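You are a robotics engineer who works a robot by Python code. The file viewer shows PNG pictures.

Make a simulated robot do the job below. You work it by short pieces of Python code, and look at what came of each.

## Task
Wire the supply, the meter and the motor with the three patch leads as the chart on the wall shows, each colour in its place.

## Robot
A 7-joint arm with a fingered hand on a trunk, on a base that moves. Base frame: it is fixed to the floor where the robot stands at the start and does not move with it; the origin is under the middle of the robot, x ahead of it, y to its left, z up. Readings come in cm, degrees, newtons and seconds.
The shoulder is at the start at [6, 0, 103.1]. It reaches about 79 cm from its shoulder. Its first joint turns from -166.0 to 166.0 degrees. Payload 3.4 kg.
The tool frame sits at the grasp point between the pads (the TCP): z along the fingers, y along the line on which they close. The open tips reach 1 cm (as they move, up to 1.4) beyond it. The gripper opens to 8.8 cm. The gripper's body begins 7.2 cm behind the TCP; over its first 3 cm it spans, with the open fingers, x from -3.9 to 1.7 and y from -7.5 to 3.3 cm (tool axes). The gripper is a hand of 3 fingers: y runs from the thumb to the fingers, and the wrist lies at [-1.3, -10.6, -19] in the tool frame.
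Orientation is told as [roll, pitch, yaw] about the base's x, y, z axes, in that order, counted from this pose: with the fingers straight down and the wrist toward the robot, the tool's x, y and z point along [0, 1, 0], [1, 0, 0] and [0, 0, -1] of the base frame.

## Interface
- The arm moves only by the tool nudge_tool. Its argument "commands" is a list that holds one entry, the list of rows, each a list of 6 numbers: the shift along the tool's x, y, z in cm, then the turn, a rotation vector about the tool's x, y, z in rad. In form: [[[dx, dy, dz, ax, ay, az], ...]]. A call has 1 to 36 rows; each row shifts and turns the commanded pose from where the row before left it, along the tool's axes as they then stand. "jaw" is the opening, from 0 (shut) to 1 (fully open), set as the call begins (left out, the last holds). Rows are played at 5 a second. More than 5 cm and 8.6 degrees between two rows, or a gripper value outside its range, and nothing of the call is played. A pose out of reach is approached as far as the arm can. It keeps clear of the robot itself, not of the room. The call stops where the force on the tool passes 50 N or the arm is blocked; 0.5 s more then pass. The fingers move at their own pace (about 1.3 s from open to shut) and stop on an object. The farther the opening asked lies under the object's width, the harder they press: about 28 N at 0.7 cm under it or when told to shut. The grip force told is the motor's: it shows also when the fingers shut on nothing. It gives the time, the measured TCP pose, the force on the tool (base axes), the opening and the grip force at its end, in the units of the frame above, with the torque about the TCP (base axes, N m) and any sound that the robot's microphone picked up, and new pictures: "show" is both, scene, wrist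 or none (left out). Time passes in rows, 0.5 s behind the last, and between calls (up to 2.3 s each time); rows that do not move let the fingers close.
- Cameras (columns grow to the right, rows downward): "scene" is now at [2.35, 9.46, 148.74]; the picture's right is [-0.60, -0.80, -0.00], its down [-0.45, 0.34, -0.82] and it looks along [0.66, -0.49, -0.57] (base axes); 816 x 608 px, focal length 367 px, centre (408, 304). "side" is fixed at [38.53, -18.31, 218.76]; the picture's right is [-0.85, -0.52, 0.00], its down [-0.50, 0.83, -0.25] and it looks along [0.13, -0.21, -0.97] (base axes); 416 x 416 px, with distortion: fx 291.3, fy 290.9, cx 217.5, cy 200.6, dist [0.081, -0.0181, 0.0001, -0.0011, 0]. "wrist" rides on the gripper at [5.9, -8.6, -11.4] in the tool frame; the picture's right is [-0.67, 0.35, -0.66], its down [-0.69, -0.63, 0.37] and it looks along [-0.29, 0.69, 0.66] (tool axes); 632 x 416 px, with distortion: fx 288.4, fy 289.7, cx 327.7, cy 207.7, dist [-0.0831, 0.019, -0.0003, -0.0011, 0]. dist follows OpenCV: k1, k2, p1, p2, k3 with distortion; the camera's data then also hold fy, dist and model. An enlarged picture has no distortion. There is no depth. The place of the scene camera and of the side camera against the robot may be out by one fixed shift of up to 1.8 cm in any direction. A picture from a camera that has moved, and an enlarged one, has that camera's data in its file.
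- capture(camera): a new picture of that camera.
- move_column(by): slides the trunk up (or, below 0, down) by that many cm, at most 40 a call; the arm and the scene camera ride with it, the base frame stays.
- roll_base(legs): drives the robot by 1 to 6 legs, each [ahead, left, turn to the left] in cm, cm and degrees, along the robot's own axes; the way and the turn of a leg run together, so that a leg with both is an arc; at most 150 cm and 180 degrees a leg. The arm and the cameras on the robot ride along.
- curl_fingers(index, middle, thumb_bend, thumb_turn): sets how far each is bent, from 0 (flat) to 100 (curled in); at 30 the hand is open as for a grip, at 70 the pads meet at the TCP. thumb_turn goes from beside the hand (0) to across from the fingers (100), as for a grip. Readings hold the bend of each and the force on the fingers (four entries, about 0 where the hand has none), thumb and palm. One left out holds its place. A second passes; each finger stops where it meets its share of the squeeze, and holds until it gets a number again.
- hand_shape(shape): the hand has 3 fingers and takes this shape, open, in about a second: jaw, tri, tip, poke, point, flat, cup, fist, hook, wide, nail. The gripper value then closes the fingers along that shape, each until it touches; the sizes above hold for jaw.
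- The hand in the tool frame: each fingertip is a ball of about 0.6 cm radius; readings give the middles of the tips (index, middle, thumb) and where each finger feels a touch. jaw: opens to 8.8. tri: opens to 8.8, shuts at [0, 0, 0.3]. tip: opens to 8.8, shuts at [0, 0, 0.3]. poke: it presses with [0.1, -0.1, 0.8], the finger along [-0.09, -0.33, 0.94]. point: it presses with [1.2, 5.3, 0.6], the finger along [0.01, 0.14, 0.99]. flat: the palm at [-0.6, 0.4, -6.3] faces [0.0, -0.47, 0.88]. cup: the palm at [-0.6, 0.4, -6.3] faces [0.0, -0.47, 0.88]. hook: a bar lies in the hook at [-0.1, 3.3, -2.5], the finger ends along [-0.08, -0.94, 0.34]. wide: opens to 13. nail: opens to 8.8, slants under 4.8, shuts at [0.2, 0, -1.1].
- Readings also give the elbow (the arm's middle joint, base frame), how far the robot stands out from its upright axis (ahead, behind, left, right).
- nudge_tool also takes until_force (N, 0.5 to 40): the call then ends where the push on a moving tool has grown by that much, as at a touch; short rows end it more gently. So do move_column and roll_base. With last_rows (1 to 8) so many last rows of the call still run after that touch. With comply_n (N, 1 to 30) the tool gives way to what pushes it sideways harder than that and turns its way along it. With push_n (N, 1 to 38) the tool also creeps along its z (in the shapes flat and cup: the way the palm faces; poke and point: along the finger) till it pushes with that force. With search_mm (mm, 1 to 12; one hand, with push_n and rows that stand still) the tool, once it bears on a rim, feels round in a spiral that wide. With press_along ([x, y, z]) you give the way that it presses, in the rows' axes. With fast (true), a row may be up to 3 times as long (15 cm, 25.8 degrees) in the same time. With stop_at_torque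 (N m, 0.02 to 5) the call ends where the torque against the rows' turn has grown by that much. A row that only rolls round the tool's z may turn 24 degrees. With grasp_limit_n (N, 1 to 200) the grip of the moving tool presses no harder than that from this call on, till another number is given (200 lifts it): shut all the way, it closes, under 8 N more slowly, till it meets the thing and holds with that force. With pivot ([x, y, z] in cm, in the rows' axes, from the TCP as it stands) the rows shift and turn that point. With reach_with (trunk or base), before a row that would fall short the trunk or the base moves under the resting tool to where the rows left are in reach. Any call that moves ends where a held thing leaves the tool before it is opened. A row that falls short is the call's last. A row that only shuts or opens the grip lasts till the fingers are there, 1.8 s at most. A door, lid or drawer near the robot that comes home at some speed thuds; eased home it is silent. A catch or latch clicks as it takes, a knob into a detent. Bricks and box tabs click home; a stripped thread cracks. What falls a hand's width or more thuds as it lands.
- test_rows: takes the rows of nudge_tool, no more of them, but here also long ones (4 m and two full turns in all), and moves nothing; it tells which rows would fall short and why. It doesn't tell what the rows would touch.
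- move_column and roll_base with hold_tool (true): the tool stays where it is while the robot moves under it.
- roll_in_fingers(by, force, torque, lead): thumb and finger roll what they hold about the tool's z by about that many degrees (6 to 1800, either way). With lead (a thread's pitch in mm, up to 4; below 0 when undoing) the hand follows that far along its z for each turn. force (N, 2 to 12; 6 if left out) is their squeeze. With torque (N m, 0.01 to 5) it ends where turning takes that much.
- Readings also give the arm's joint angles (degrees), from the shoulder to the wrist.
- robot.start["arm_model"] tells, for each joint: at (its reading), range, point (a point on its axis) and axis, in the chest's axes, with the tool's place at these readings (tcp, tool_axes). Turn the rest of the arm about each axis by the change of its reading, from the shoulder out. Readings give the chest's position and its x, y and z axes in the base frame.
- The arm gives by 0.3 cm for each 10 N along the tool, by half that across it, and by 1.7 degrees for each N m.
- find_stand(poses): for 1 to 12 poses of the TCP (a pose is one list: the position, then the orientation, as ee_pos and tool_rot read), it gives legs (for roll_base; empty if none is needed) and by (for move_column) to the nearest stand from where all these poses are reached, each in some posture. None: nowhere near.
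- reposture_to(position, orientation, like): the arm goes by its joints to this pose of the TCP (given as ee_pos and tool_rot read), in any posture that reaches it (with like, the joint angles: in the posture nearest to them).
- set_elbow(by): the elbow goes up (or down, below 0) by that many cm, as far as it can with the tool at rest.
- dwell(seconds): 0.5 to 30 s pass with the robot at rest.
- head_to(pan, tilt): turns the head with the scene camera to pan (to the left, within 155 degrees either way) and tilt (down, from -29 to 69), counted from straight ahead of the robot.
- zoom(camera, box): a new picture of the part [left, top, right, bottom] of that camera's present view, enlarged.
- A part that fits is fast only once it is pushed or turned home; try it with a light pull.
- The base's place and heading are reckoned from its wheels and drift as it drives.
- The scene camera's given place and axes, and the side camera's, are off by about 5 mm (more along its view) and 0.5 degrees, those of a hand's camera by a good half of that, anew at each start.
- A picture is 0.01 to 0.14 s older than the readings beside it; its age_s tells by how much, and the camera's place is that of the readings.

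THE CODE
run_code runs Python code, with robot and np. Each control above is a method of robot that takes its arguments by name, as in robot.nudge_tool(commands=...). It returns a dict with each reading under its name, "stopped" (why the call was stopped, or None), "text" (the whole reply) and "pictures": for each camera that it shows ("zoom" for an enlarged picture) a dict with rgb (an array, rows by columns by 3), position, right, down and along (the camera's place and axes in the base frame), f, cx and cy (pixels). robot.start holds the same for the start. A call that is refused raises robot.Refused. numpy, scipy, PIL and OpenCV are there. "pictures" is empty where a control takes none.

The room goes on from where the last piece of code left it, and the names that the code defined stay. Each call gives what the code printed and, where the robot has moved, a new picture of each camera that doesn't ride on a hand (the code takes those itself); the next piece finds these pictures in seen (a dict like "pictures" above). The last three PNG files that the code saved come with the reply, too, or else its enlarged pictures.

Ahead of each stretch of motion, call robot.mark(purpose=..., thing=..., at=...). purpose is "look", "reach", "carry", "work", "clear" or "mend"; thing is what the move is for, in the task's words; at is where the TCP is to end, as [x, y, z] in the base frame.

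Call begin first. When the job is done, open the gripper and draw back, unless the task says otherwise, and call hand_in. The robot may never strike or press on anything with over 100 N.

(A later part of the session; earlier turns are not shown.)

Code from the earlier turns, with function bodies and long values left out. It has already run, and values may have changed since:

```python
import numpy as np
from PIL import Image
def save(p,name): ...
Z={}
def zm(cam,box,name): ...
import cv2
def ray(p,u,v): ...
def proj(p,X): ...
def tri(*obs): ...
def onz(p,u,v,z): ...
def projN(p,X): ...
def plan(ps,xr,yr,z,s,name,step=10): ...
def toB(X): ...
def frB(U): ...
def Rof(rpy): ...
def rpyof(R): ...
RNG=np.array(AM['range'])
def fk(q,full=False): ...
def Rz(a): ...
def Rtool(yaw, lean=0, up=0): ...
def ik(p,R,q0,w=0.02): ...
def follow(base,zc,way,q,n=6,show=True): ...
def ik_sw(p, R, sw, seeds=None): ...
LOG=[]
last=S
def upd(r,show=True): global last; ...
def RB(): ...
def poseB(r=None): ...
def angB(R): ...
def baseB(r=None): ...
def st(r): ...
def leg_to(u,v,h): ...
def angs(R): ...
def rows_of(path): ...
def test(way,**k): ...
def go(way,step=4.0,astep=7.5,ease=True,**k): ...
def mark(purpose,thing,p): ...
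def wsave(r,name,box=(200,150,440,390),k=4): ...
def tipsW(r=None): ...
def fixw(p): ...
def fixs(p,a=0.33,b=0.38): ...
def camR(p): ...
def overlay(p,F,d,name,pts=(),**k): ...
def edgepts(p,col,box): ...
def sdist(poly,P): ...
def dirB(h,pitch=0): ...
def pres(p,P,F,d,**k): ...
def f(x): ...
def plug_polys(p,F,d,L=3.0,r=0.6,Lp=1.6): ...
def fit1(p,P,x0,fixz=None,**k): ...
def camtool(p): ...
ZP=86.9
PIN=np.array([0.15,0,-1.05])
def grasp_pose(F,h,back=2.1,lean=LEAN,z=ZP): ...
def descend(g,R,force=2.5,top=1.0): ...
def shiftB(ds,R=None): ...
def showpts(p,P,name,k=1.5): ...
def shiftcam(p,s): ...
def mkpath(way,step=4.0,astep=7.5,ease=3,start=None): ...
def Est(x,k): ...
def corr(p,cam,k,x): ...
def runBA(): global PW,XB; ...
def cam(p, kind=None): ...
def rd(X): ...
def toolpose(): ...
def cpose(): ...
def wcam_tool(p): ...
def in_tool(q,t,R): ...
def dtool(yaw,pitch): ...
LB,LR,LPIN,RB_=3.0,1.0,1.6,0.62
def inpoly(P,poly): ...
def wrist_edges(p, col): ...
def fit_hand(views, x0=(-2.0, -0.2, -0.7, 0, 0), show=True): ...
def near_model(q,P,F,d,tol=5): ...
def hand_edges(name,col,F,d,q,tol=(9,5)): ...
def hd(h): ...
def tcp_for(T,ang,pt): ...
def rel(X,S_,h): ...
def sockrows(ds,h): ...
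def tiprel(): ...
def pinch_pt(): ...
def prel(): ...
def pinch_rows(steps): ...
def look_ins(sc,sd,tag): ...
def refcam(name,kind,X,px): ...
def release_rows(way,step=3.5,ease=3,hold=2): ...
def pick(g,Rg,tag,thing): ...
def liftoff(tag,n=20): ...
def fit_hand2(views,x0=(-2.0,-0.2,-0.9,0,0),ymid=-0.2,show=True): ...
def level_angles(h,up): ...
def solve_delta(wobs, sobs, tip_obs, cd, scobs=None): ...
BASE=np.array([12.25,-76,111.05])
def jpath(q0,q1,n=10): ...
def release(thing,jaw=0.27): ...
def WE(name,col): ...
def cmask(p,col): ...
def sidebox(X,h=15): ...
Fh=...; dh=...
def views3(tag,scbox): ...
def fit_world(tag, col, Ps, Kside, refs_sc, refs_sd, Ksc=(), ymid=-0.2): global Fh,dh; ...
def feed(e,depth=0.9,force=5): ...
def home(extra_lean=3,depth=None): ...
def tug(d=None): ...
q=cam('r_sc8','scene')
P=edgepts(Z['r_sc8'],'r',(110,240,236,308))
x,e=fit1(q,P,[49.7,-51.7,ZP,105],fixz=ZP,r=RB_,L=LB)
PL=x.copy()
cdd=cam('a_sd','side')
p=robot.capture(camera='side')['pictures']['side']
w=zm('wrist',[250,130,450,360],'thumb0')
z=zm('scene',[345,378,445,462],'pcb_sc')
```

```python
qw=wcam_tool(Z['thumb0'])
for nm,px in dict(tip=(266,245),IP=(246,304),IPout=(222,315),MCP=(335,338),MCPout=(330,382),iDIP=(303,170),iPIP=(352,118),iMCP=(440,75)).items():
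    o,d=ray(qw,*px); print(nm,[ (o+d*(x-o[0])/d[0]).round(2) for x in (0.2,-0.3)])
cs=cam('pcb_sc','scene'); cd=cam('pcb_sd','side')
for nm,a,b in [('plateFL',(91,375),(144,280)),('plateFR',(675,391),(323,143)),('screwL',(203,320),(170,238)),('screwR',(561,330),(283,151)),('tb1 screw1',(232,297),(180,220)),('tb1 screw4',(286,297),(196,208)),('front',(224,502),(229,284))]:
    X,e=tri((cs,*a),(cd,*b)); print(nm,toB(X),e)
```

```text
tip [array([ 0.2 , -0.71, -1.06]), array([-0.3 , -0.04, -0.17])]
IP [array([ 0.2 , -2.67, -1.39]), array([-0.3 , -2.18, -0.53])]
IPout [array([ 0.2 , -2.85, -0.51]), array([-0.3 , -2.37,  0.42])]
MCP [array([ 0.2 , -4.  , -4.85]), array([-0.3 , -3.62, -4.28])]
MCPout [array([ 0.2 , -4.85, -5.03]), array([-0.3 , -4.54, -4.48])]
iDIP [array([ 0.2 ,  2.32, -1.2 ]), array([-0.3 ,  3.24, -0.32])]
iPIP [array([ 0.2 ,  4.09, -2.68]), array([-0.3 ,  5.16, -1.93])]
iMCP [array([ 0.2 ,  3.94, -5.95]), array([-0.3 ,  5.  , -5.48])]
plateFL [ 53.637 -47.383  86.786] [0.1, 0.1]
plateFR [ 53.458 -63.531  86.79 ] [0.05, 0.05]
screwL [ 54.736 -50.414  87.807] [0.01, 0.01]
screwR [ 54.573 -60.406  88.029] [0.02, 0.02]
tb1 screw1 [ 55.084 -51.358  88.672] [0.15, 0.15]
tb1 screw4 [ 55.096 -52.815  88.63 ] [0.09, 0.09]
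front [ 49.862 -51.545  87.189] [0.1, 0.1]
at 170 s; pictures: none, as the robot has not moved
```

```python
def grasp_pose2(F,h,back=2.2,lean=8,up=0,yoff=0,z=ZP,dyaw=0):
    R=Rtool(h+90+dyaw,lean,up)
    return np.array([F[0],F[1],z])-back*hd(h)-R@(PIN+[0,yoff,0]), R
g,Rg=grasp_pose2(PL[:2],PL[3],up=-5,yoff=-0.2); print(g,angs(Rg))
p,R=cpose(); print(p,angs(R))
q0=np.array(last['joint angles'])
way=[(p,angs(R)),(p+[-0.5,0.8,3],(90,6,-20)),((66.5,-66,98),(100,6,-18)),((56,-58,99),(160,8,-10)),(g+[0,0,5],(196.6,8,-5)),(g,(196.6,8,-5))]
q=follow(BASE[:2],BASE[2],way,q0)
print(RNG)
test(way[1:])
for sw in (0,15,30,45):
    print(sw,[x.round(0) for x in ik_sw(g-BASE,Rg,sw)])
```

```text
[ 50.328 -53.285  85.868] [-163.376    8.      -5.   ]
[ 70.635 -67.203  88.647] [ 90.265   5.527 -20.18 ]
[ 70.635 -67.203  88.647] [ 90.265   5.527 -20.18 ] err 0.00 q [  -8.   56.   -4.   64.   24.   56. -100.] elb [ 42. -73. 123.] wr [ 70. -71. 110.]
[ 70.135 -66.403  91.647] [ 90.   6. -20.] err 0.00 q [ -9.  51.  -4.  67.  23.  57. -98.] elb [ 41. -73. 125.] wr [ 69. -70. 113.]
[ 66.5 -66.   98. ] [100.   6. -18.] err 0.00 q [  -8.   38.   -1.   76.   23.   63. -106.] elb [ 37. -74. 129.] wr [ 67. -70. 119.]
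[ 56. -58.  99.] [160.   8. -10.] err 0.00 q [  -9.   34.   12.   85.   16.   80. -148.] elb [ 35. -73. 131.] wr [ 62. -62. 120.]
[ 50.328 -53.285  90.868] [196.6   8.   -5. ] err 0.00 q [ -18.   46.   17.   83.    3.   81. -167.] elb [ 38. -69. 127.] wr [ 59. -52. 111.]
[ 50.328 -53.285  85.868] [196.6   8.   -5. ] err 0.00 q [ -19.   53.   16.   82.    2.   76. -168.] elb [ 40. -68. 124.] wr [ 59. -52. 106.]
[[-164.  164.]
 [ -84.  118.]
 [-147.  147.]
 [   2.  147.]
 [-164.  164.]
 [-115.  115.]
 [-172.  172.]]
20 rows
every row is in reach
fingertips at the last pose, as now bent (base frame): [[27.7, -67.7, 86.7], [28.3, -67.2, 90.7], [29.5, -67.7, 86.9]]
0 []
15 [array([ -17.,   53.,   19.,   82.,   -0.,   76., -167.])]
30 [array([  -6.,   58.,   36.,   82.,  -14.,   77., -158.])]
45 [array([   3.,   65.,   51.,   82.,  -28.,   80., -149.])]
at 170 s; pictures: scene, side
```

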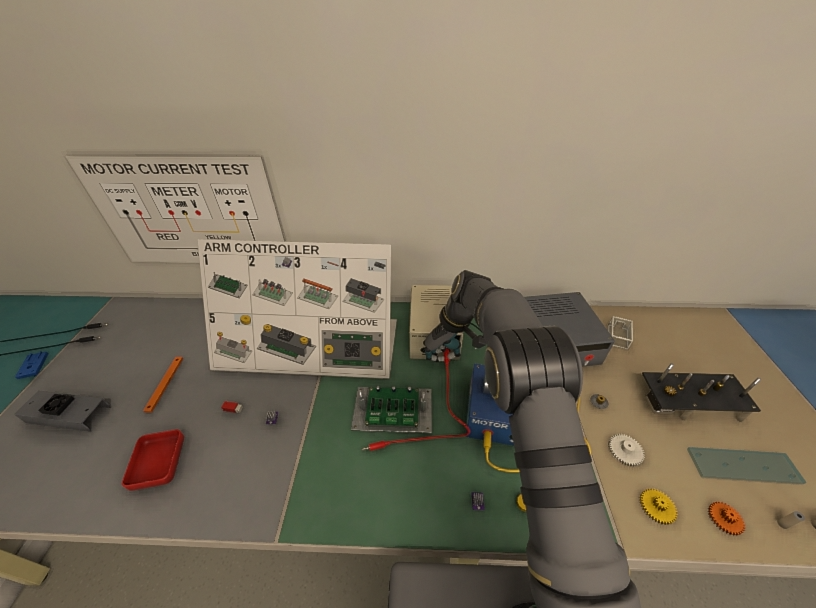

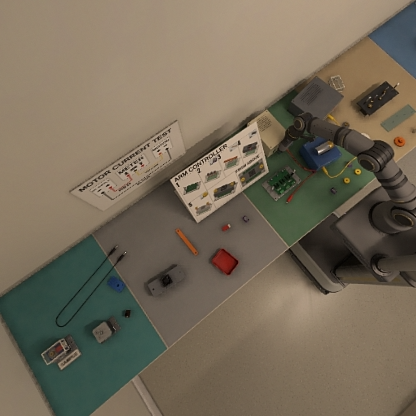

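```python
for r in LOG[-32:]:
    print(r['t'],r.get('shape'),r['finger_gap'],r['fingertips'],r.get('touch'),r['bend'],toB(r['ee_pos']).round(2))
```

```text
79.3 nail 0.29 [[0.3, 0.72, -1.0], [-0.83, -0.19, -4.97], [0.55, -1.08, -1.13]] [[0.02, 0.41, -0.7], None, [0.37, -0.72, -0.7]] [74.0, 100.0, 50.0, 100.0] [ 50.84 -73.62  88.79]
80.0 nail 0.3 [[0.3, 0.72, -1.0], [-0.83, -0.19, -4.97], [0.55, -1.08, -1.13]] [[0.05, 0.36, -0.72], None, [0.24, -0.7, -0.73]] [74.0, 100.0, 50.0, 100.0] [ 50.89 -73.61  88.8 ]
81.1 nail 0.31 [[0.3, 0.72, -1.0], [-0.83, -0.19, -4.97], [0.39, -1.08, -1.21]] [[0.1, 0.4, -0.73], None, [0.25, -0.65, -0.81]] [74.0, 100.0, 50.0, 100.0] [ 50.56 -73.84  88.8 ]
82.0 nail 0.24 [[0.3, 0.72, -1.0], [-0.83, -0.19, -4.97], [0.17, -1.1, -1.11]] [[0.03, 0.41, -0.67], None, [0.01, -0.71, -0.68]] [74.0, 100.0, 50.0, 100.0] [ 50.54 -73.83  88.92]
85.0 nail 2.5 [[0.24, 1.78, -1.01], [-0.81, -0.25, -4.02], [0.06, -1.92, -1.09]] None [70.0, 93.0, 50.0, 100.0] [ 49.81 -73.62  91.36]
88.0 nail 2.5 [[0.24, 1.78, -1.01], [-0.81, -0.25, -4.02], [0.06, -1.92, -1.09]] None [70.0, 93.0, 50.0, 100.0] [ 52.75 -43.76  88.92]
90.7 nail 2.4 [[0.24, 1.78, -1.01], [-0.81, -0.25, -4.02], [0.1, -1.78, -1.09]] [[0.53, 1.45, -0.4], None, None] [70.0, 93.0, 50.0, 100.0] [ 52.58 -43.68  85.85]
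92.8 nail 0.87 [[0.29, 0.78, -1.08], [-0.7, -0.23, -4.69], [0.18, -1.27, -1.19]] [[0.35, 0.6, -0.89], None, [0.28, -0.84, -0.98]] [75.0, 99.0, 50.0, 100.0] [ 52.63 -43.61  85.85]
93.7 nail 0.66 [[0.2, 0.78, -1.01], [-0.72, -0.3, -4.79], [0.24, -1.21, -1.16]] [[0.33, 0.42, -0.98], None, [0.16, -0.82, -1.09]] [74.0, 100.0, 50.0, 100.0] [ 52.58 -43.74  86.78]
94.8 nail 0.57 [[0.29, 0.69, -0.98], [-0.68, -0.22, -4.9], [0.14, -1.14, -1.25]] [[0.35, 0.59, -1.05], None, [0.2, -0.78, -1.16]] [75.0, 100.0, 50.0, 100.0] [ 52.49 -43.77  88.4 ]
96.8 nail 0.57 [[0.29, 0.69, -0.98], [-0.68, -0.22, -4.9], [0.14, -1.14, -1.25]] [[0.33, 0.48, -1.09], None, [0.21, -0.81, -1.21]] [75.0, 100.0, 50.0, 100.0] [ 52.5  -43.77  88.39]
103.5 nail 0.59 [[0.3, 0.7, -1.11], [-0.73, -0.04, -4.86], [0.18, -1.03, -1.19]] [[0.35, 0.44, -1.05], None, [0.28, -0.83, -1.19]] [75.0, 100.0, 50.0, 100.0] [ 56.11 -99.5  103.02]
106.3 nail 0.59 [[0.3, 0.7, -1.11], [-0.73, -0.04, -4.86], [0.18, -1.03, -1.19]] [[0.29, 0.34, -1.12], None, [0.32, -0.8, -1.26]] [75.0, 100.0, 50.0, 100.0] [ 65.83 -95.38  88.67]
108.5 nail 0.56 [[0.3, 0.7, -1.11], [-0.73, -0.04, -4.86], [0.23, -1.18, -1.12]] [[0.25, 0.36, -1.04], None, [0.24, -0.81, -1.05]] [75.0, 100.0, 50.0, 100.0] [ 67.05 -95.14  88.54]
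111.1 nail 0.59 [[0.34, 0.59, -1.1], [-0.73, -0.04, -4.86], [0.23, -1.18, -1.12]] [[0.25, 0.37, -1.11], None, [0.3, -0.87, -1.09]] [75.0, 100.0, 50.0, 100.0] [ 67.91 -95.03  88.54]
113.7 nail 0.54 [[0.35, 0.74, -1.04], [-0.73, -0.04, -4.86], [0.23, -1.18, -1.12]] [[0.29, 0.37, -1.1], None, [0.29, -0.85, -1.06]] [75.0, 100.0, 50.0, 100.0] [ 68.51 -95.08  88.5 ]
115.2 nail 0.51 [[0.35, 0.74, -1.04], [-0.73, -0.04, -4.86], [0.26, -1.08, -1.12]] [[0.18, 0.43, -1.0], None, [0.24, -0.79, -1.08]] [75.0, 100.0, 50.0, 100.0] [ 68.46 -94.97  88.53]
115.9 nail 0.47 [[0.35, 0.74, -1.04], [-0.73, -0.04, -4.86], [0.07, -1.08, -1.06]] [[0.22, 0.38, -1.08], None, [0.11, -0.8, -1.07]] [75.0, 100.0, 50.0, 100.0] [ 68.4  -94.95  88.48]
117.3 nail 2.42 [[0.17, 1.73, -1.1], [-0.77, -0.23, -4.04], [0.11, -1.9, -1.11]] None [71.0, 94.0, 50.0, 100.0] [ 67.84 -94.27  91.13]
122.6 nail 2.38 [[0.17, 1.73, -1.1], [-0.7, -0.31, -3.99], [0.06, -1.8, -1.1]] None [71.0, 93.0, 50.0, 100.0] [ 52.94 -41.01 101.06]
125.1 nail 2.38 [[0.17, 1.73, -1.1], [-0.7, -0.31, -3.99], [0.06, -1.8, -1.1]] None [70.0, 93.0, 50.0, 100.0] [ 43.13 -37.46  93.87]
129.7 nail 2.38 [[0.17, 1.73, -1.1], [-0.7, -0.31, -3.99], [0.06, -1.8, -1.1]] [[0.48, 1.5, -0.35], None, None] [71.0, 93.0, 50.0, 100.0] [ 43.15 -37.54  85.75]
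132.1 nail 0.82 [[0.37, 0.83, -1.15], [-0.77, -0.29, -4.68], [0.17, -1.31, -1.19]] [[0.41, 0.51, -0.79], None, [0.2, -0.82, -1.11]] [74.0, 99.0, 50.0, 100.0] [ 43.12 -37.55  85.7 ]
133.1 nail 0.76 [[0.27, 0.81, -0.93], [-0.77, -0.29, -4.68], [0.17, -1.31, -1.19]] [[0.3, 0.34, -1.0], None, [0.2, -0.78, -1.13]] [74.0, 99.0, 50.0, 100.0] [ 43.14 -37.43  86.81]
134.2 nail 0.58 [[0.27, 0.81, -0.93], [-0.71, -0.25, -4.9], [0.3, -1.03, -1.2]] [[0.23, 0.41, -0.88], None, [0.3, -0.8, -1.09]] [74.0, 100.0, 50.0, 100.0] [ 43.05 -37.47  88.57]
139.8 nail 0.54 [[0.27, 0.71, -1.11], [-0.71, -0.25, -4.9], [0.3, -1.03, -1.2]] [[0.22, 0.35, -1.01], None, [0.23, -0.79, -1.07]] [75.0, 100.0, 50.0, 100.0] [ 50.88 -49.12 128.52]
160.7 nail 0.56 [[0.27, 0.71, -1.11], [-0.71, -0.25, -4.9], [0.3, -1.03, -1.2]] [[0.32, 0.39, -1.02], None, [0.34, -0.8, -1.05]] [75.0, 100.0, 50.0, 100.0] [ 63.48 -67.04  99.13]
163.1 nail 0.56 [[0.27, 0.71, -1.11], [-0.71, -0.25, -4.9], [0.3, -1.03, -1.2]] [[0.26, 0.36, -0.98], None, [0.28, -0.8, -0.99]] [75.0, 100.0, 50.0, 100.0] [ 67.9  -67.29  88.78]
165.5 nail 0.6 [[0.27, 0.71, -1.11], [-0.71, -0.25, -4.9], [0.42, -1.1, -1.2]] [[0.36, 0.47, -1.08], None, [0.37, -0.83, -1.15]] [75.0, 100.0, 50.0, 100.0] [ 69.66 -67.06  88.54]
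168.5 nail 0.62 [[0.27, 0.71, -1.11], [-0.71, -0.25, -4.9], [0.54, -1.11, -1.17]] [[0.2, 0.42, -0.85], None, [0.47, -0.81, -1.12]] [75.0, 100.0, 50.0, 100.0] [ 70.89 -67.16  88.66]
169.5 nail 0.55 [[0.27, 0.71, -1.11], [-0.71, -0.25, -4.9], [0.28, -1.15, -1.2]] [[0.2, 0.42, -0.86], None, [0.17, -0.86, -0.99]] [75.0, 100.0, 50.0, 100.0] [ 70.6  -67.19  88.67]
170.3 nail 0.51 [[0.27, 0.71, -1.11], [-0.71, -0.25, -4.9], [0.19, -1.11, -1.13]] [[0.23, 0.39, -0.88], None, [0.13, -0.81, -0.98]] [75.0, 100.0, 50.0, 100.0] [ 70.56 -67.23  88.56]
at 170 s; pictures: none, as the robot has not moved
```

```python
release('red lead',jaw=0.23)
p,R=cpose()
mark('reach','red lead, free plug',g)
way=[((66.5,-65.5,97.5),(100,6,-18)),((56,-58,98.5),(160,8,-10)),(g+[0,0,4.0],(196.6,8,-5))]
r=go(way,show='wrist'); wsave(r,'w40'); print(r['fingertips'],r['finger_gap'])
zm('wrist',[265,200,385,320],'w40z')
zm('scene',[400,320,500,395],'sup_chk')
```

```text
t 171.7 stop None | B [ 70.049 -66.316  91.15 ] xaxis [-0.995 -0.039 -0.092] zaxis [ 0.099 -0.343 -0.934] | F(B) [ 0.899 -0.414 -0.1  ] gap 1.98 gf 0.0
   q [-9.3, 52.1, -3.7, 66.2, 23.0, 57.3, -97.6] elb [ 40.52  -72.729 124.1  ] chest [ 12.196 -76.031 110.94 ] 0.0028849689324204064
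t 175.8 stop None | B [ 50.272 -53.235  89.83 ] xaxis [ 0.294 -0.946 -0.139] zaxis [ 0.048  0.159 -0.986] | F(B) [-0.469 -0.173  0.7  ] gap 2.0 gf 0.1
   q [-17.5, 47.7, 18.3, 82.7, 1.7, 80.1, -166.6] elb [ 38.108 -68.717 126.04 ] chest [ 12.145 -76.008 111.07 ] 0.0028849689324204064
   rows 18 target [ 50.328 -53.285  89.868] ang [-163.499    8.      -5.3  ]
[[0.23, 1.62, -0.97], [-0.78, -0.29, -4.03], [0.21, -1.69, -1.08]] 2.0
at 176 s; pictures: scene, side, w40.png, w40z.png, sup_chk.png
```

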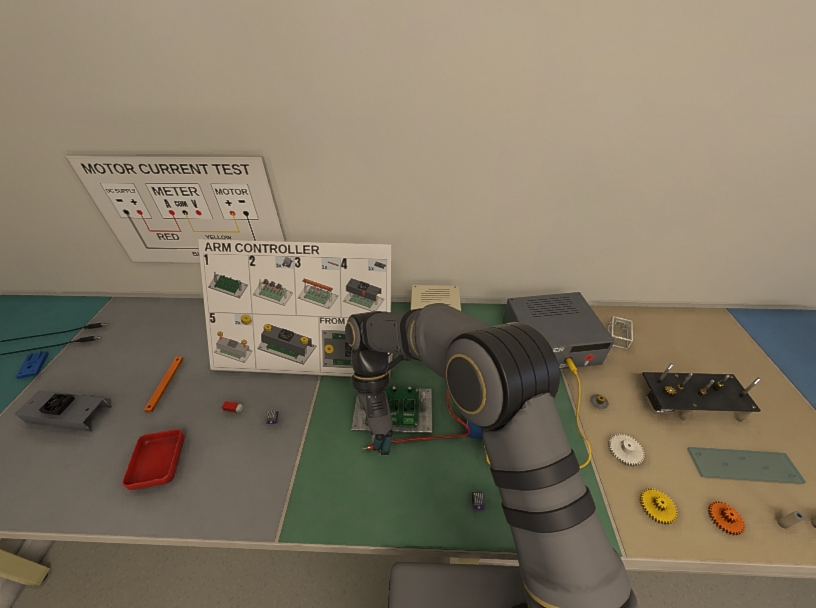

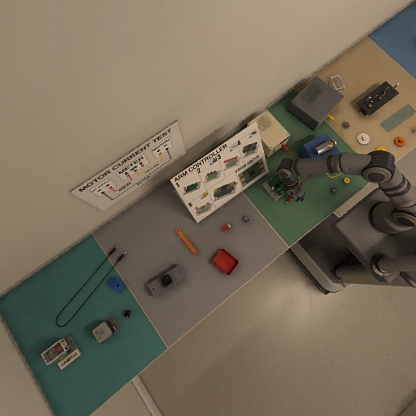

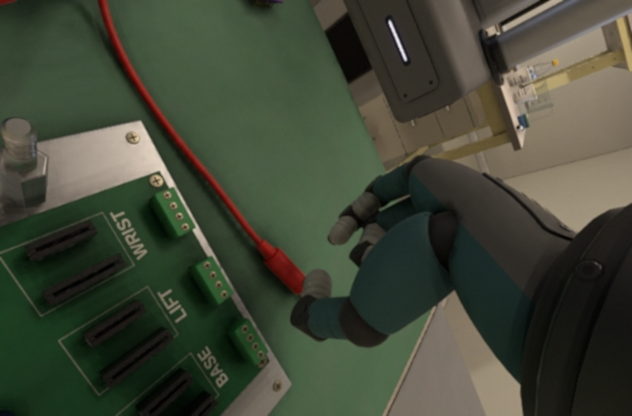

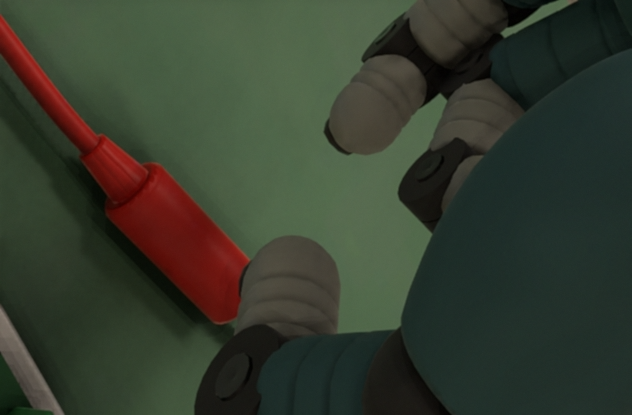

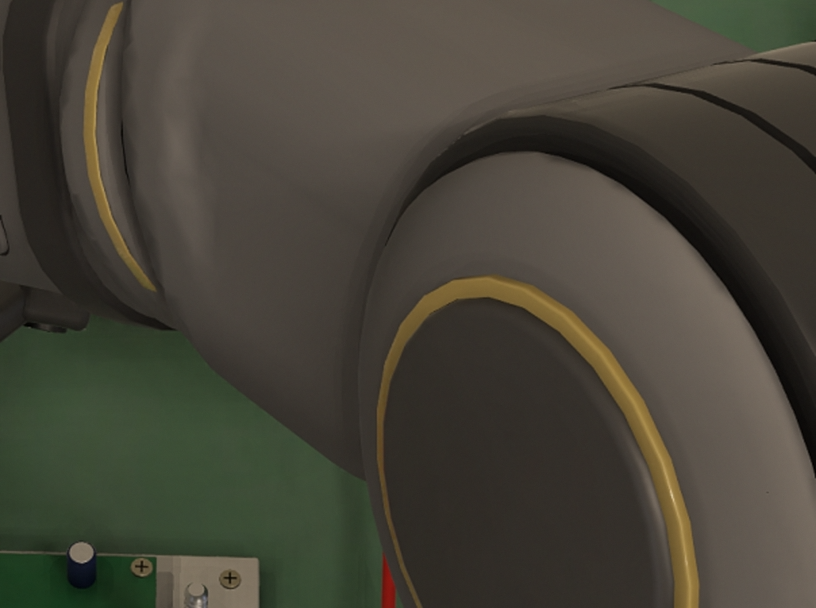

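```python
q=cam('w40z','wrist')
P=edgepts(Z['w40z'],'r',(70,140,245,335))
P=P[~((P[:,0]>236)&(P[:,1]>255))]
x,e=fit1(q,P,PL,fixz=ZP,r=RB_,L=LB); print(x,e,PL)
showpts(Z['w40z'],P,'a.png',1)
overlay(q,frB([x[0],x[1],ZP]),dirB(x[3]),'b.png',L=LB,r=RB_)
zm('side',[250,115,310,175],'sup_sd')
```

```text
[ 49.873 -51.612  86.953 106.633] 0.5011172328670099 [ 49.889 -51.428  86.953 106.624]
at 176 s; pictures: a.png, b.png, sup_sd.png
```

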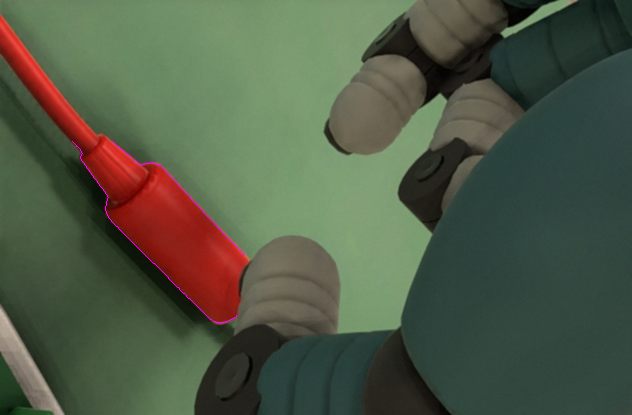

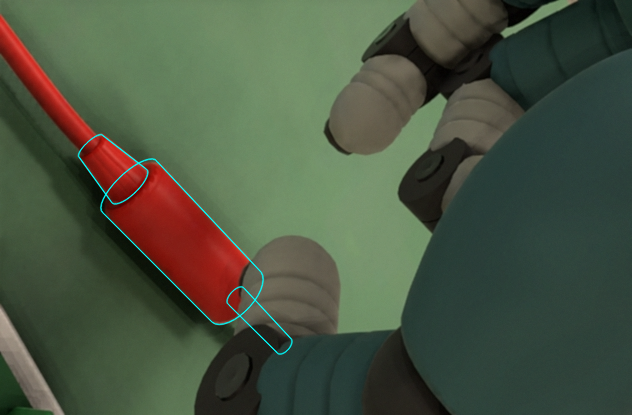

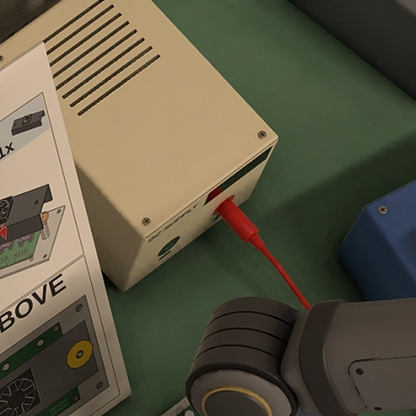

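```python
PL=np.array([49.875,-51.55,ZP,106.63])
g,Rg=grasp_pose2(PL[:2],PL[3],up=-5,yoff=-0.18)
mark('reach','red lead, free plug',g)
r=pick(g,Rg,'w41','red lead')
zm('scene',[350,410,420,465],'pk_sc')
```

```text
t 178.7 stop stopped in row 9: the force on the tool changed by as much as was asked; the commanded pose now lies on the row's line, as far along as the tool got | B [ 50.278 -53.393  85.94 ] xaxis [ 0.289 -0.947 -0.139] zaxis [ 0.04   0.157 -0.987] | F(B) [0.459 0.49  1.2  ] gap 1.96 gf 0.0
   q [-17.5, 53.1, 17.9, 81.7, 0.6, 76.5, -167.3] elb [ 39.573 -68.122 124.21 ] chest [ 12.145 -76.008 111.07 ] 0.0028849689324204064
[ 50.301 -53.384  85.913] [0.5, 0.0, 0.0, 0.1, 0.0, 0.0] [[0.42, 1.25, -0.41], None, None]
t 180.8 stop None | B [ 50.283 -53.38   85.81 ] xaxis [ 0.289 -0.947 -0.139] zaxis [ 0.039  0.156 -0.987] | F(B) [-0.414 -0.899  1.5  ] gap 0.9 gf 4.8
   q [-17.7, 53.4, 17.9, 81.4, 0.5, 76.5, -167.2] elb [ 39.424 -68.123 123.97 ] chest [ 12.124 -76.037 111.07 ] -0.0024886371889110137
[5.5, 0.0, 0.0, 0.0, 3.4, 0.1] [[0.28, 0.84, -1.07], [-0.7, -0.32, -4.66], [0.17, -1.21, -1.24]] [[0.28, 0.66, -0.9], None, [0.21, -0.82, -1.13]]
at 181 s; pictures: scene, side, w41a.png, pk_sc.png
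```

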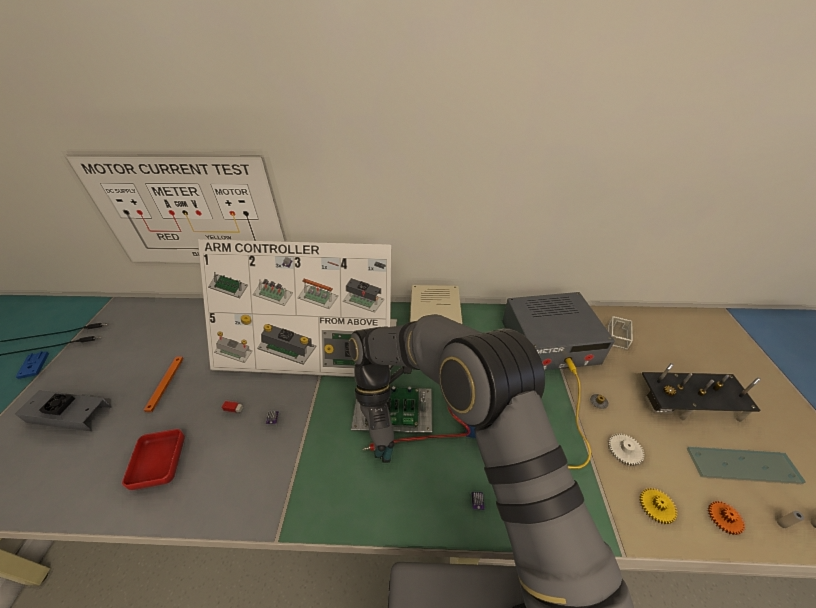

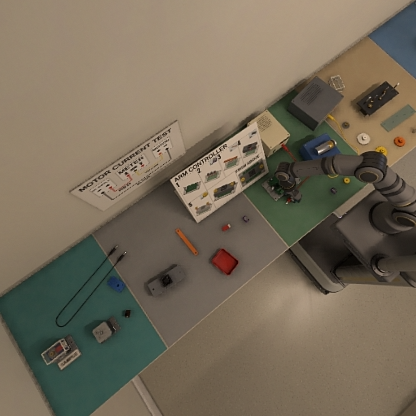

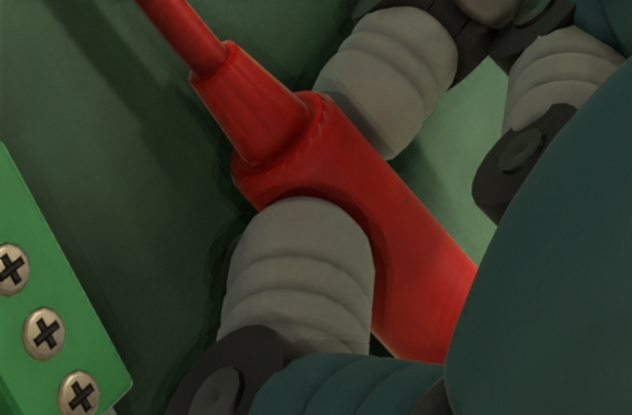

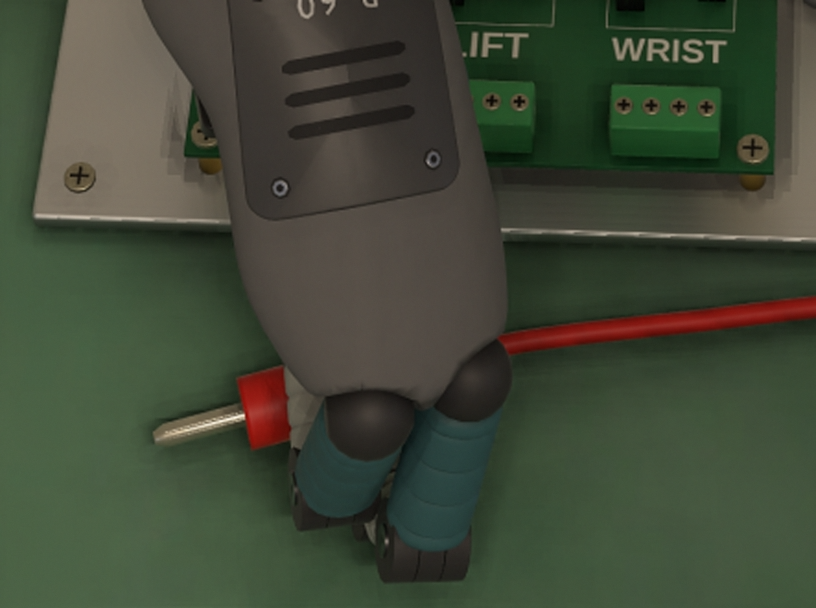

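```python
mark('carry','red lead, free plug to meter A',cpose()[0]+[0,0,2.8])
liftoff('w42z3')
zm('scene',[350,410,420,465],'h_sc')
t,Rt,_=toolpose()
zm('side',sidebox(t+Rt@Fh),'h_sd')
```

```text
[3.1, 0.0, 0.0, 0.0, 3.1, 0.0] [[0.25, 0.4, -1.01], None, [0.27, -0.85, -1.11]]
t 182.7 stop None | B [ 50.317 -53.24   88.59 ] xaxis [ 0.289 -0.947 -0.14 ] zaxis [ 0.04   0.158 -0.987] | F(B) [ 0.653 -0.612 -0.7  ] gap 0.66 gf 20.1
   q [-17.0, 49.7, 18.8, 82.4, 1.0, 79.1, -166.6] elb [ 38.669 -68.531 125.2  ] chest [ 12.136 -76.011 111.07 ] 0.0028849689324204064
[17.0, 0.0, 0.1, 0.1, 16.6, 0.1] [[0.17, 0.39, -0.85], None, [0.18, -0.69, -1.03]]
at 183 s; pictures: scene, side, w42z3.png, h_sc.png, h_sd.png
```

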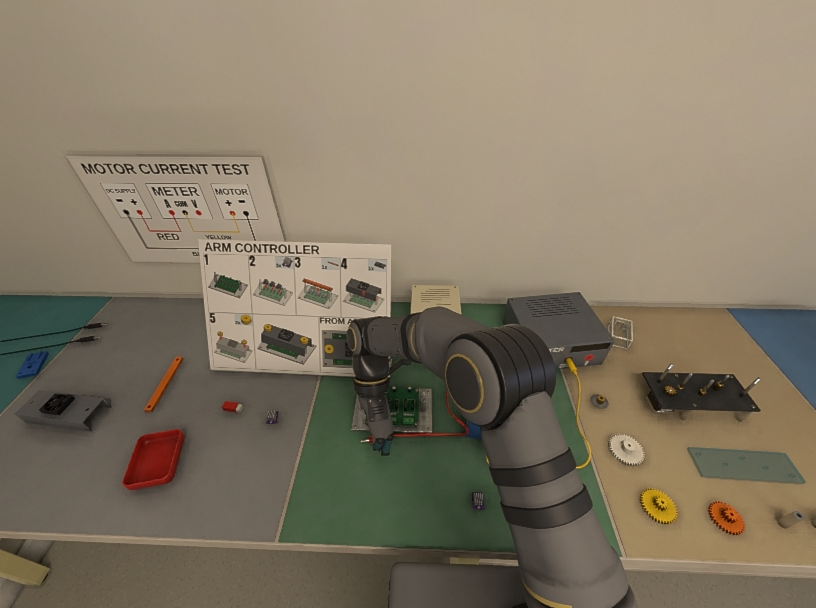

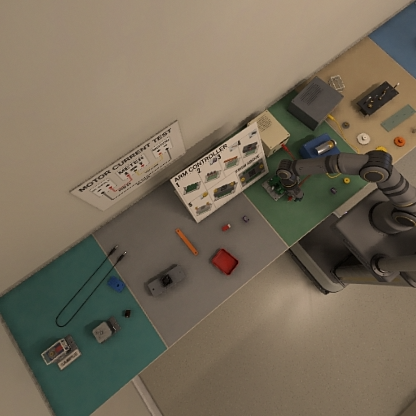

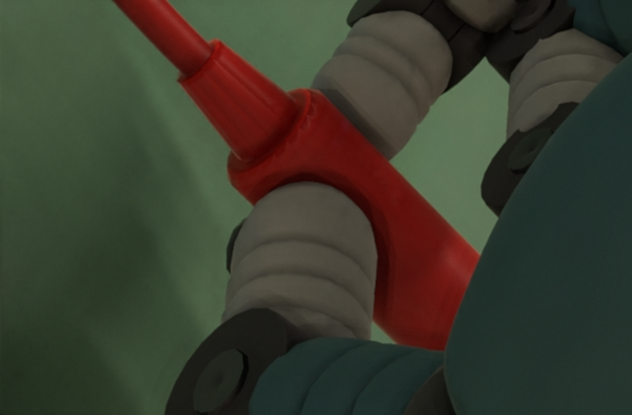

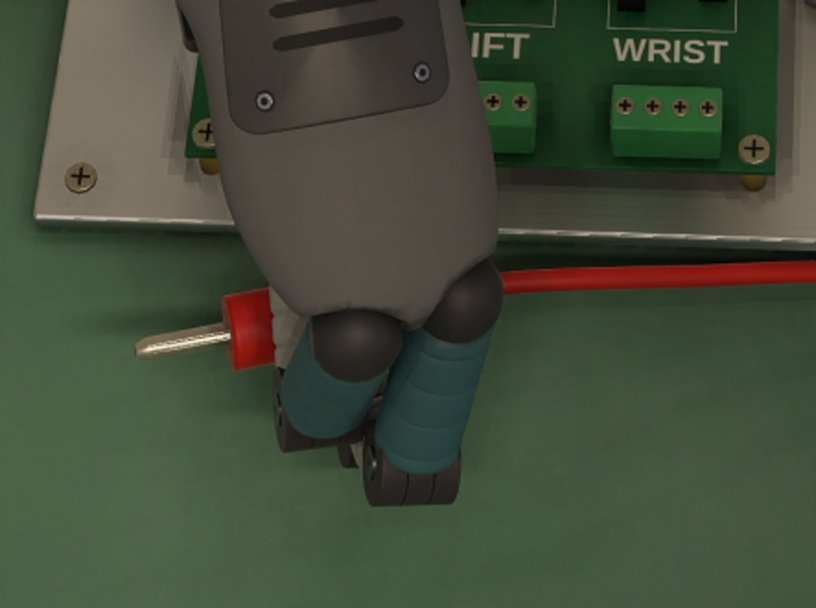

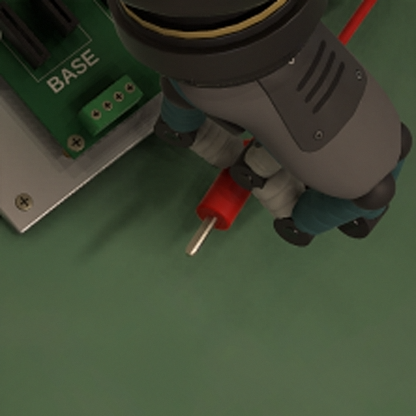

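```python
t,Rt,_=toolpose()
qw=wcam_tool(Z['w42z3']); qs=in_tool(cam('h_sc','scene'),t,Rt); qd=in_tool(cam('h_sd','side'),t,Rt)
Fh,dh=fit_hand2([(qw,WE('w42z3','r'),[],0.02),(qs,None,[(1.6,135,350),(0,230,332)],0.15),(qd,None,[(1.6,189,255),(0,212,220)],0.15)],ymid=-0.17)
print(rd(PW['metA']),rd(PW['metCOM']))
SOCK=np.array([69.37,-89.51,89.72])+Rz(8.75)@[0.06,-0.10,0]; HS=8.75
A=level_angles(HS,-18); gI=tcp_for(SOCK-0.9*hd(HS),A,Fh+LPIN*dh); print(A,gI)
```

```text
front [-1.957 -0.167 -1.051] yaw,pitch [-1.195 -1.141] tip [-3.557 -0.201 -1.019] offs [ 0.001 -0.001  0.02   0.04   0.064 -0.012] sd [0.035 0.054 0.063 0.861 1.089] cost 7.1732174733644385
[ 69.37  -89.508  89.885] [ 70.131 -94.443  89.866]
(np.float64(100.00663352454528), np.float64(0.7532367927164438), -18) [ 65.09  -90.489  88.644]
at 183 s; pictures: fit.png
```

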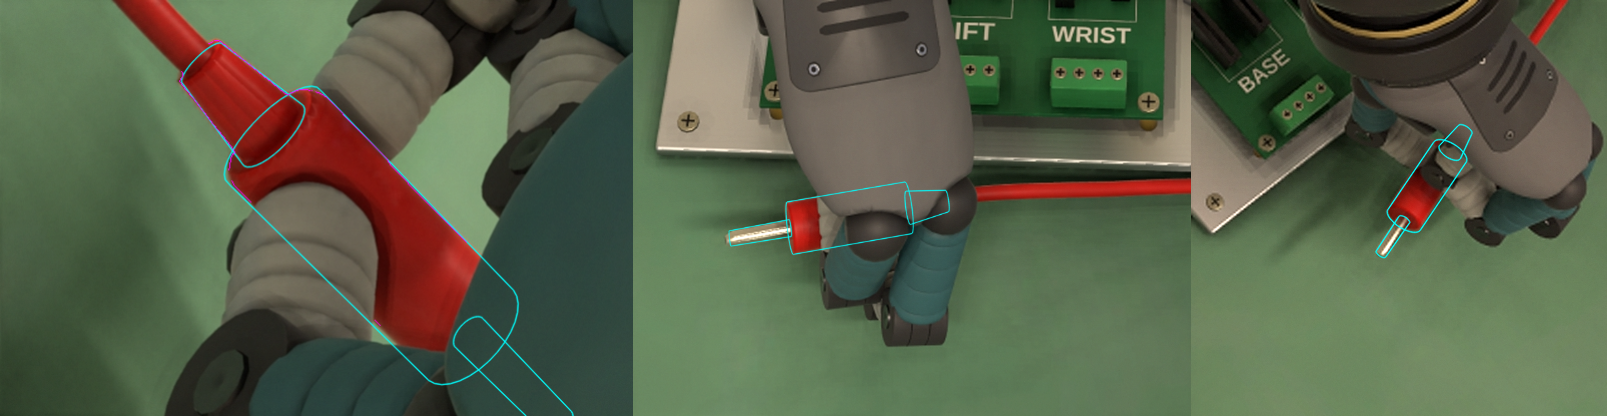

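```python
qw0=wcam_tool(Z['thumb0'])
for nm,obs in dict(iMCP=[(qs,466,301),(qd,380,190)],mMCP=[(qs,357,345),(qd,335,193)],iPIP=[(qs,420,472),(qd,355,224),(qw0,352,118)],mPIP=[(qs,318,420),(qd,296,228)]).items():
    print(nm,*tri(*obs))
zm('side',[290,115,360,185],'mot_sd9')
cd=cam('mot_sd9','side'); im=np.clip(Z['mot_sd9']['rgb']*1.5,0,255).astype(np.uint8).copy()
for X in [(52.8,-70.4,94.05),(65.3,-72.4,94.05),(63.1,-85.0,94.05),(50.7,-82.8,94.05),tuple(SOCK),(70.13,-94.44,89.72)]:
    cv2.drawMarker(im,tuple(int(round(x)) for x in proj(cd,frB(X))),(0,255,0),0,9,1)
Image.fromarray(cv2.resize(im,None,fx=2,fy=2,interpolation=cv2.INTER_CUBIC)).save('a.png')
print(rel((63.1,-85,94.05),SOCK,HS))
```

```text
iMCP [ 0.394  2.771 -6.172] [0.76, 0.76]
mMCP [-0.588  2.133 -4.831] [0.05, 0.05]
iPIP [ 0.264  3.626 -2.853] [0.15, 0.27, 0.17]
mPIP [-0.979  2.119 -2.158] [0.04, 0.04]
[-5.571  5.511  4.33 ]
at 183 s; pictures: mot_sd9.png, a.png
```

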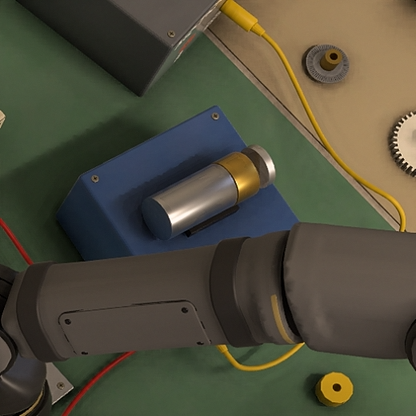

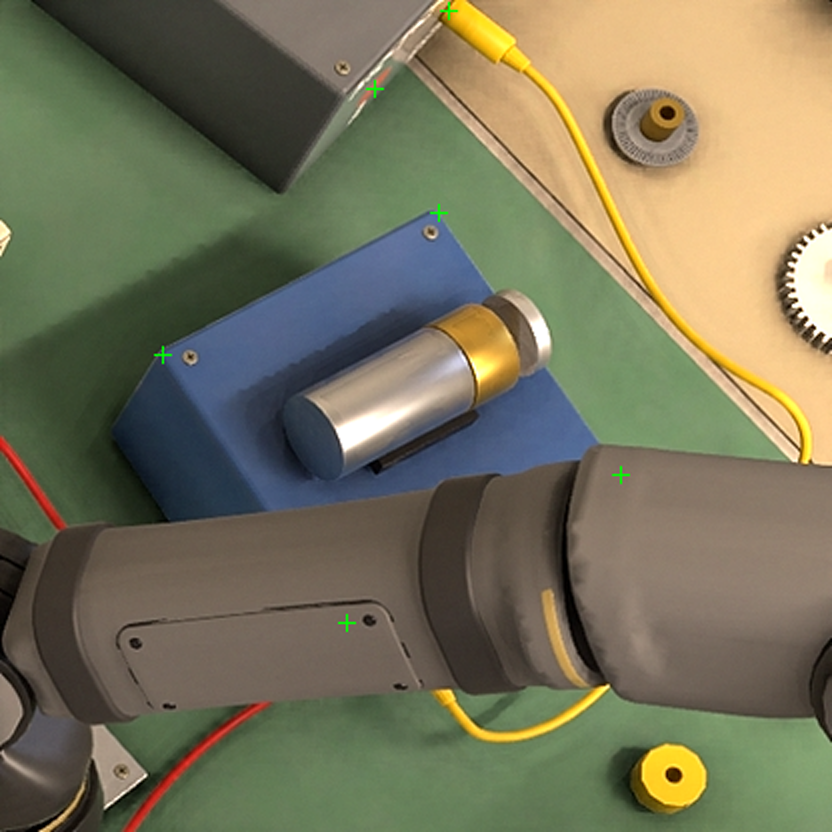

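```python
A=level_angles(HS,0); gI=tcp_for(SOCK-1.0*hd(HS),A,Fh+LPIN*dh); print(A,gI)
p,R=cpose(); a=angs(R); a[0]+=360
way=[((51.5,-55,97),(190,6,-5)),((57,-61,107),(160,4,-5)),((66,-73,111),(122,2,-3)),((66,-86,106),(102,1,0)),(gI+[-0.3,-0.8,9.5],A)]
q=follow(BASE[:2],BASE[2],[(p,a)]+way,np.array(last['joint angles']))
follow(BASE[:2],BASE[2],[way[-1],(gI,A)],q)
anc=np.array([68.3,-67.1,89.8])
print([round(float(np.linalg.norm(pp+Rtool(*aa)@(Fh-4*dh)-anc)),1) for pp,aa in mkpath(way)[0:0]+way+[(gI,A)]])
test(way)
for sw in (0,15,30):
    for x in ik_sw(gI-BASE,Rtool(*A),sw): print(sw,x.round(0),(fk(x,True)[2][3]+BASE).round(0))
```

```text
(np.float64(99.94512035094208), np.float64(1.1416142357179961), 0) [ 64.939 -90.165  88.63 ]
[ 50.297 -53.223  88.553] [196.373   8.051  -4.827] err 0.00 q [ -17.   50.   19.   83.    1.   79. -167.] elb [ 39. -69. 125.] wr [ 59. -52. 108.]
[ 51.5 -55.   97. ] [190.   6.  -5.] err 0.00 q [ -14.   39.   19.   82.    4.   89. -162.] elb [ 37. -70. 129.] wr [ 60. -54. 117.]
[ 57. -61. 107.] [160.   4.  -5.] err 0.00 q [  -6.   35.   13.   69.   15.  100. -144.] elb [ 36. -73. 131.] wr [ 65. -64. 127.]
[ 66. -73. 111.] [122.   2.  -3.] err 0.00 q [   7.   53.    7.   31.   25.  113. -119.] elb [ 41. -78. 124.] wr [ 72. -81. 131.]
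[ 66. -86. 106.] [102.   1.   0.] err 0.00 q [  23.   56.    3.   37.   29.  106. -119.] elb [ 40. -85. 123.] wr [ 69. -96. 125.]
[ 64.639 -90.965  98.13 ] [99.945  1.142  0.   ] err 0.00 q [  28.   59.    2.   45.   28.   98. -129.] elb [ 40. -87. 121.] wr [  67. -101.  117.]
[ 64.639 -90.965  98.13 ] [99.945  1.142  0.   ] err 0.00 q [  28.   59.    2.   45.   28.   98. -129.] elb [ 40. -87. 121.] wr [  67. -101.  117.]
[ 64.939 -90.165  88.63 ] [99.945  1.142  0.   ] err 0.00 q [  27.   68.    2.   47.   28.   88. -133.] elb [ 41. -87. 118.] wr [  68. -100.  108.]
[20.9, 22.2, 23.7, 26.4, 26.7, 24.1]
20 rows
every row is in reach
fingertips at the last pose, as now bent (base frame): [[29.0, -106.9, 99.3], [29.7, -108.0, 103.2], [28.6, -108.7, 99.4]]
0 [  26.   68.    0.   47.   30.   89. -134.] [ 41. -87. 118.]
15 [  33.   69.   16.   47.   15.   86. -129.] [ 40. -89. 117.]
30 [  40.   71.   32.   47.    1.   86. -123.] [ 39. -91. 117.]
at 183 s; pictures: scene, side
```

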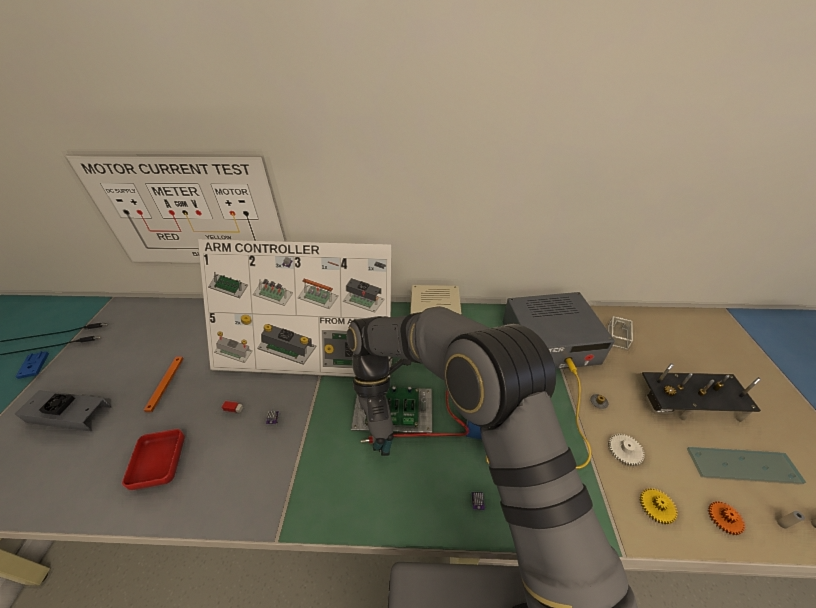

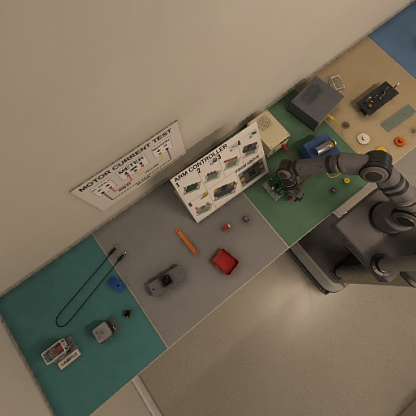

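```python
way=[((51.3,-56,97),(190,6,-6)),((57,-64,107),(160,4,-12)),((66,-74,111),(122,2,-14)),((66,-86,106),(102,1,-7)),(gI+[-0.2,-0.5,8.5],A)]
mark('carry','red lead, free plug to meter A',gI)
r=go(way,ease=(3,5),show='wrist'); wsave(r,'w43'); print(r['finger forces'],r.get('touch'))
zm('wrist',[285,222,365,302],'w43z3')
zm('scene',[500,310,590,378],'h_sc')
```

```text
t 188.0 stop None | B [ 64.806 -90.593  97.21 ] xaxis [-0.984 -0.177 -0.021] zaxis [ 0.022 -0.001 -1.   ] | F(B) [-0.583  0.424  1.   ] gap 0.63 gf 20.2
   q [27.3, 59.9, 1.7, 45.0, 28.3, 97.0, -128.8] elb [ 39.93  -87.331 121.18 ] chest [ 12.178 -76.155 110.95 ] 0.0028849689324204064
   rows 21 target [ 64.739 -90.665  97.13 ] ang [100.201   1.2    -0.3  ]
[17.4, 0.0, 0.1, 0.0, 16.3, 0.1] [[0.21, 0.41, -0.93], None, [0.19, -0.66, -1.07]]
at 188 s; pictures: scene, side, w43.png, w43z3.png, h_sc.png
```

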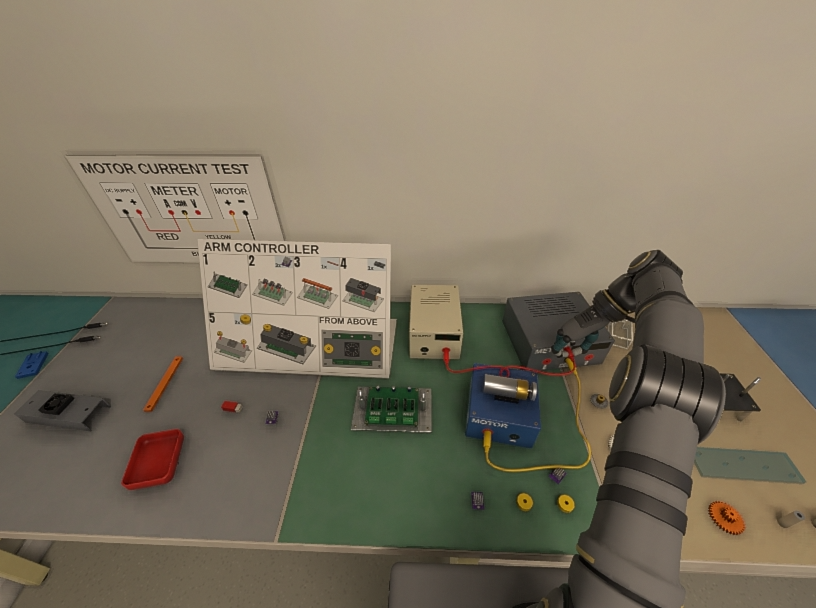

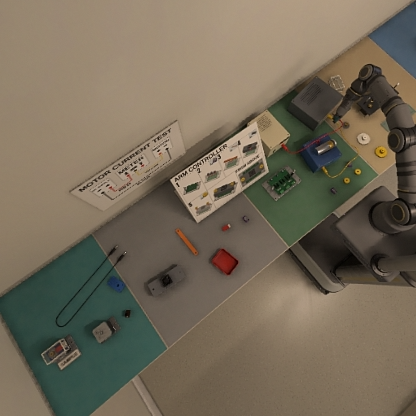

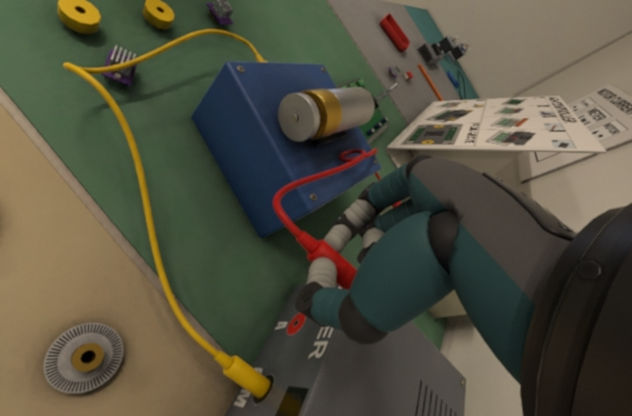

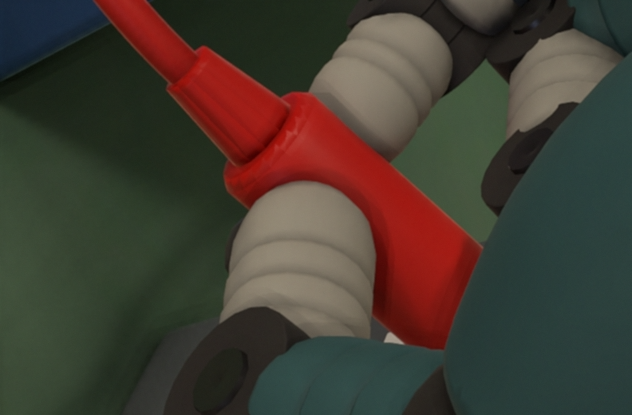

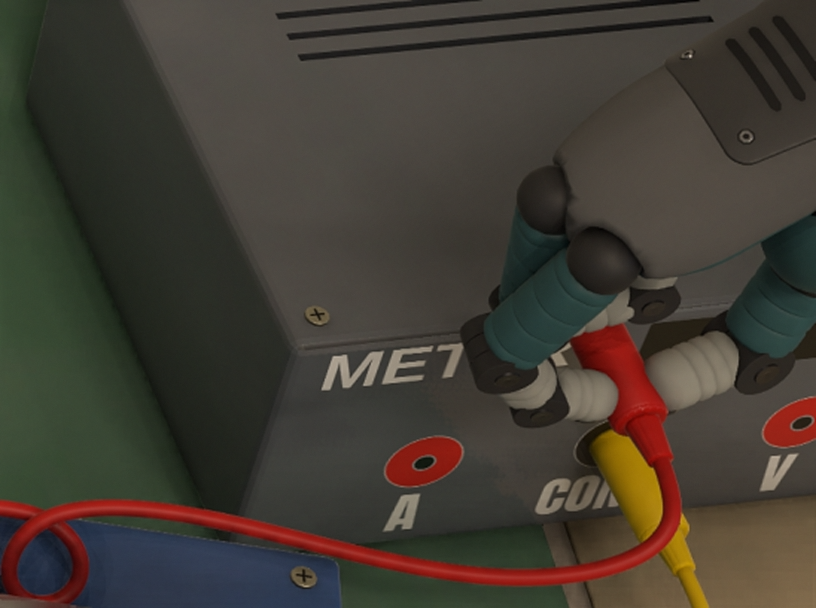

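```python
zm('wrist',[270,300,330,345],'w43A')
t,Rt,_=toolpose()
zm('side',sidebox(t+Rt@Fh),'h_sd')
Z['A_sc']=Z['h_sc']
showpts(Z['h_sd'],np.zeros((0,2)),'a.png',2); showpts(Z['w43A'],np.zeros((0,2)),'b.png',1)
qw=cam('w43A','wrist'); cs=cam('A_sc','scene')
print(proj(qw,frB(SOCK)),proj(cs,frB(SOCK)))
```

```text
[275.025 192.548] [425.557 463.854]
at 188 s; pictures: h_sd.png, a.png, b.png
```

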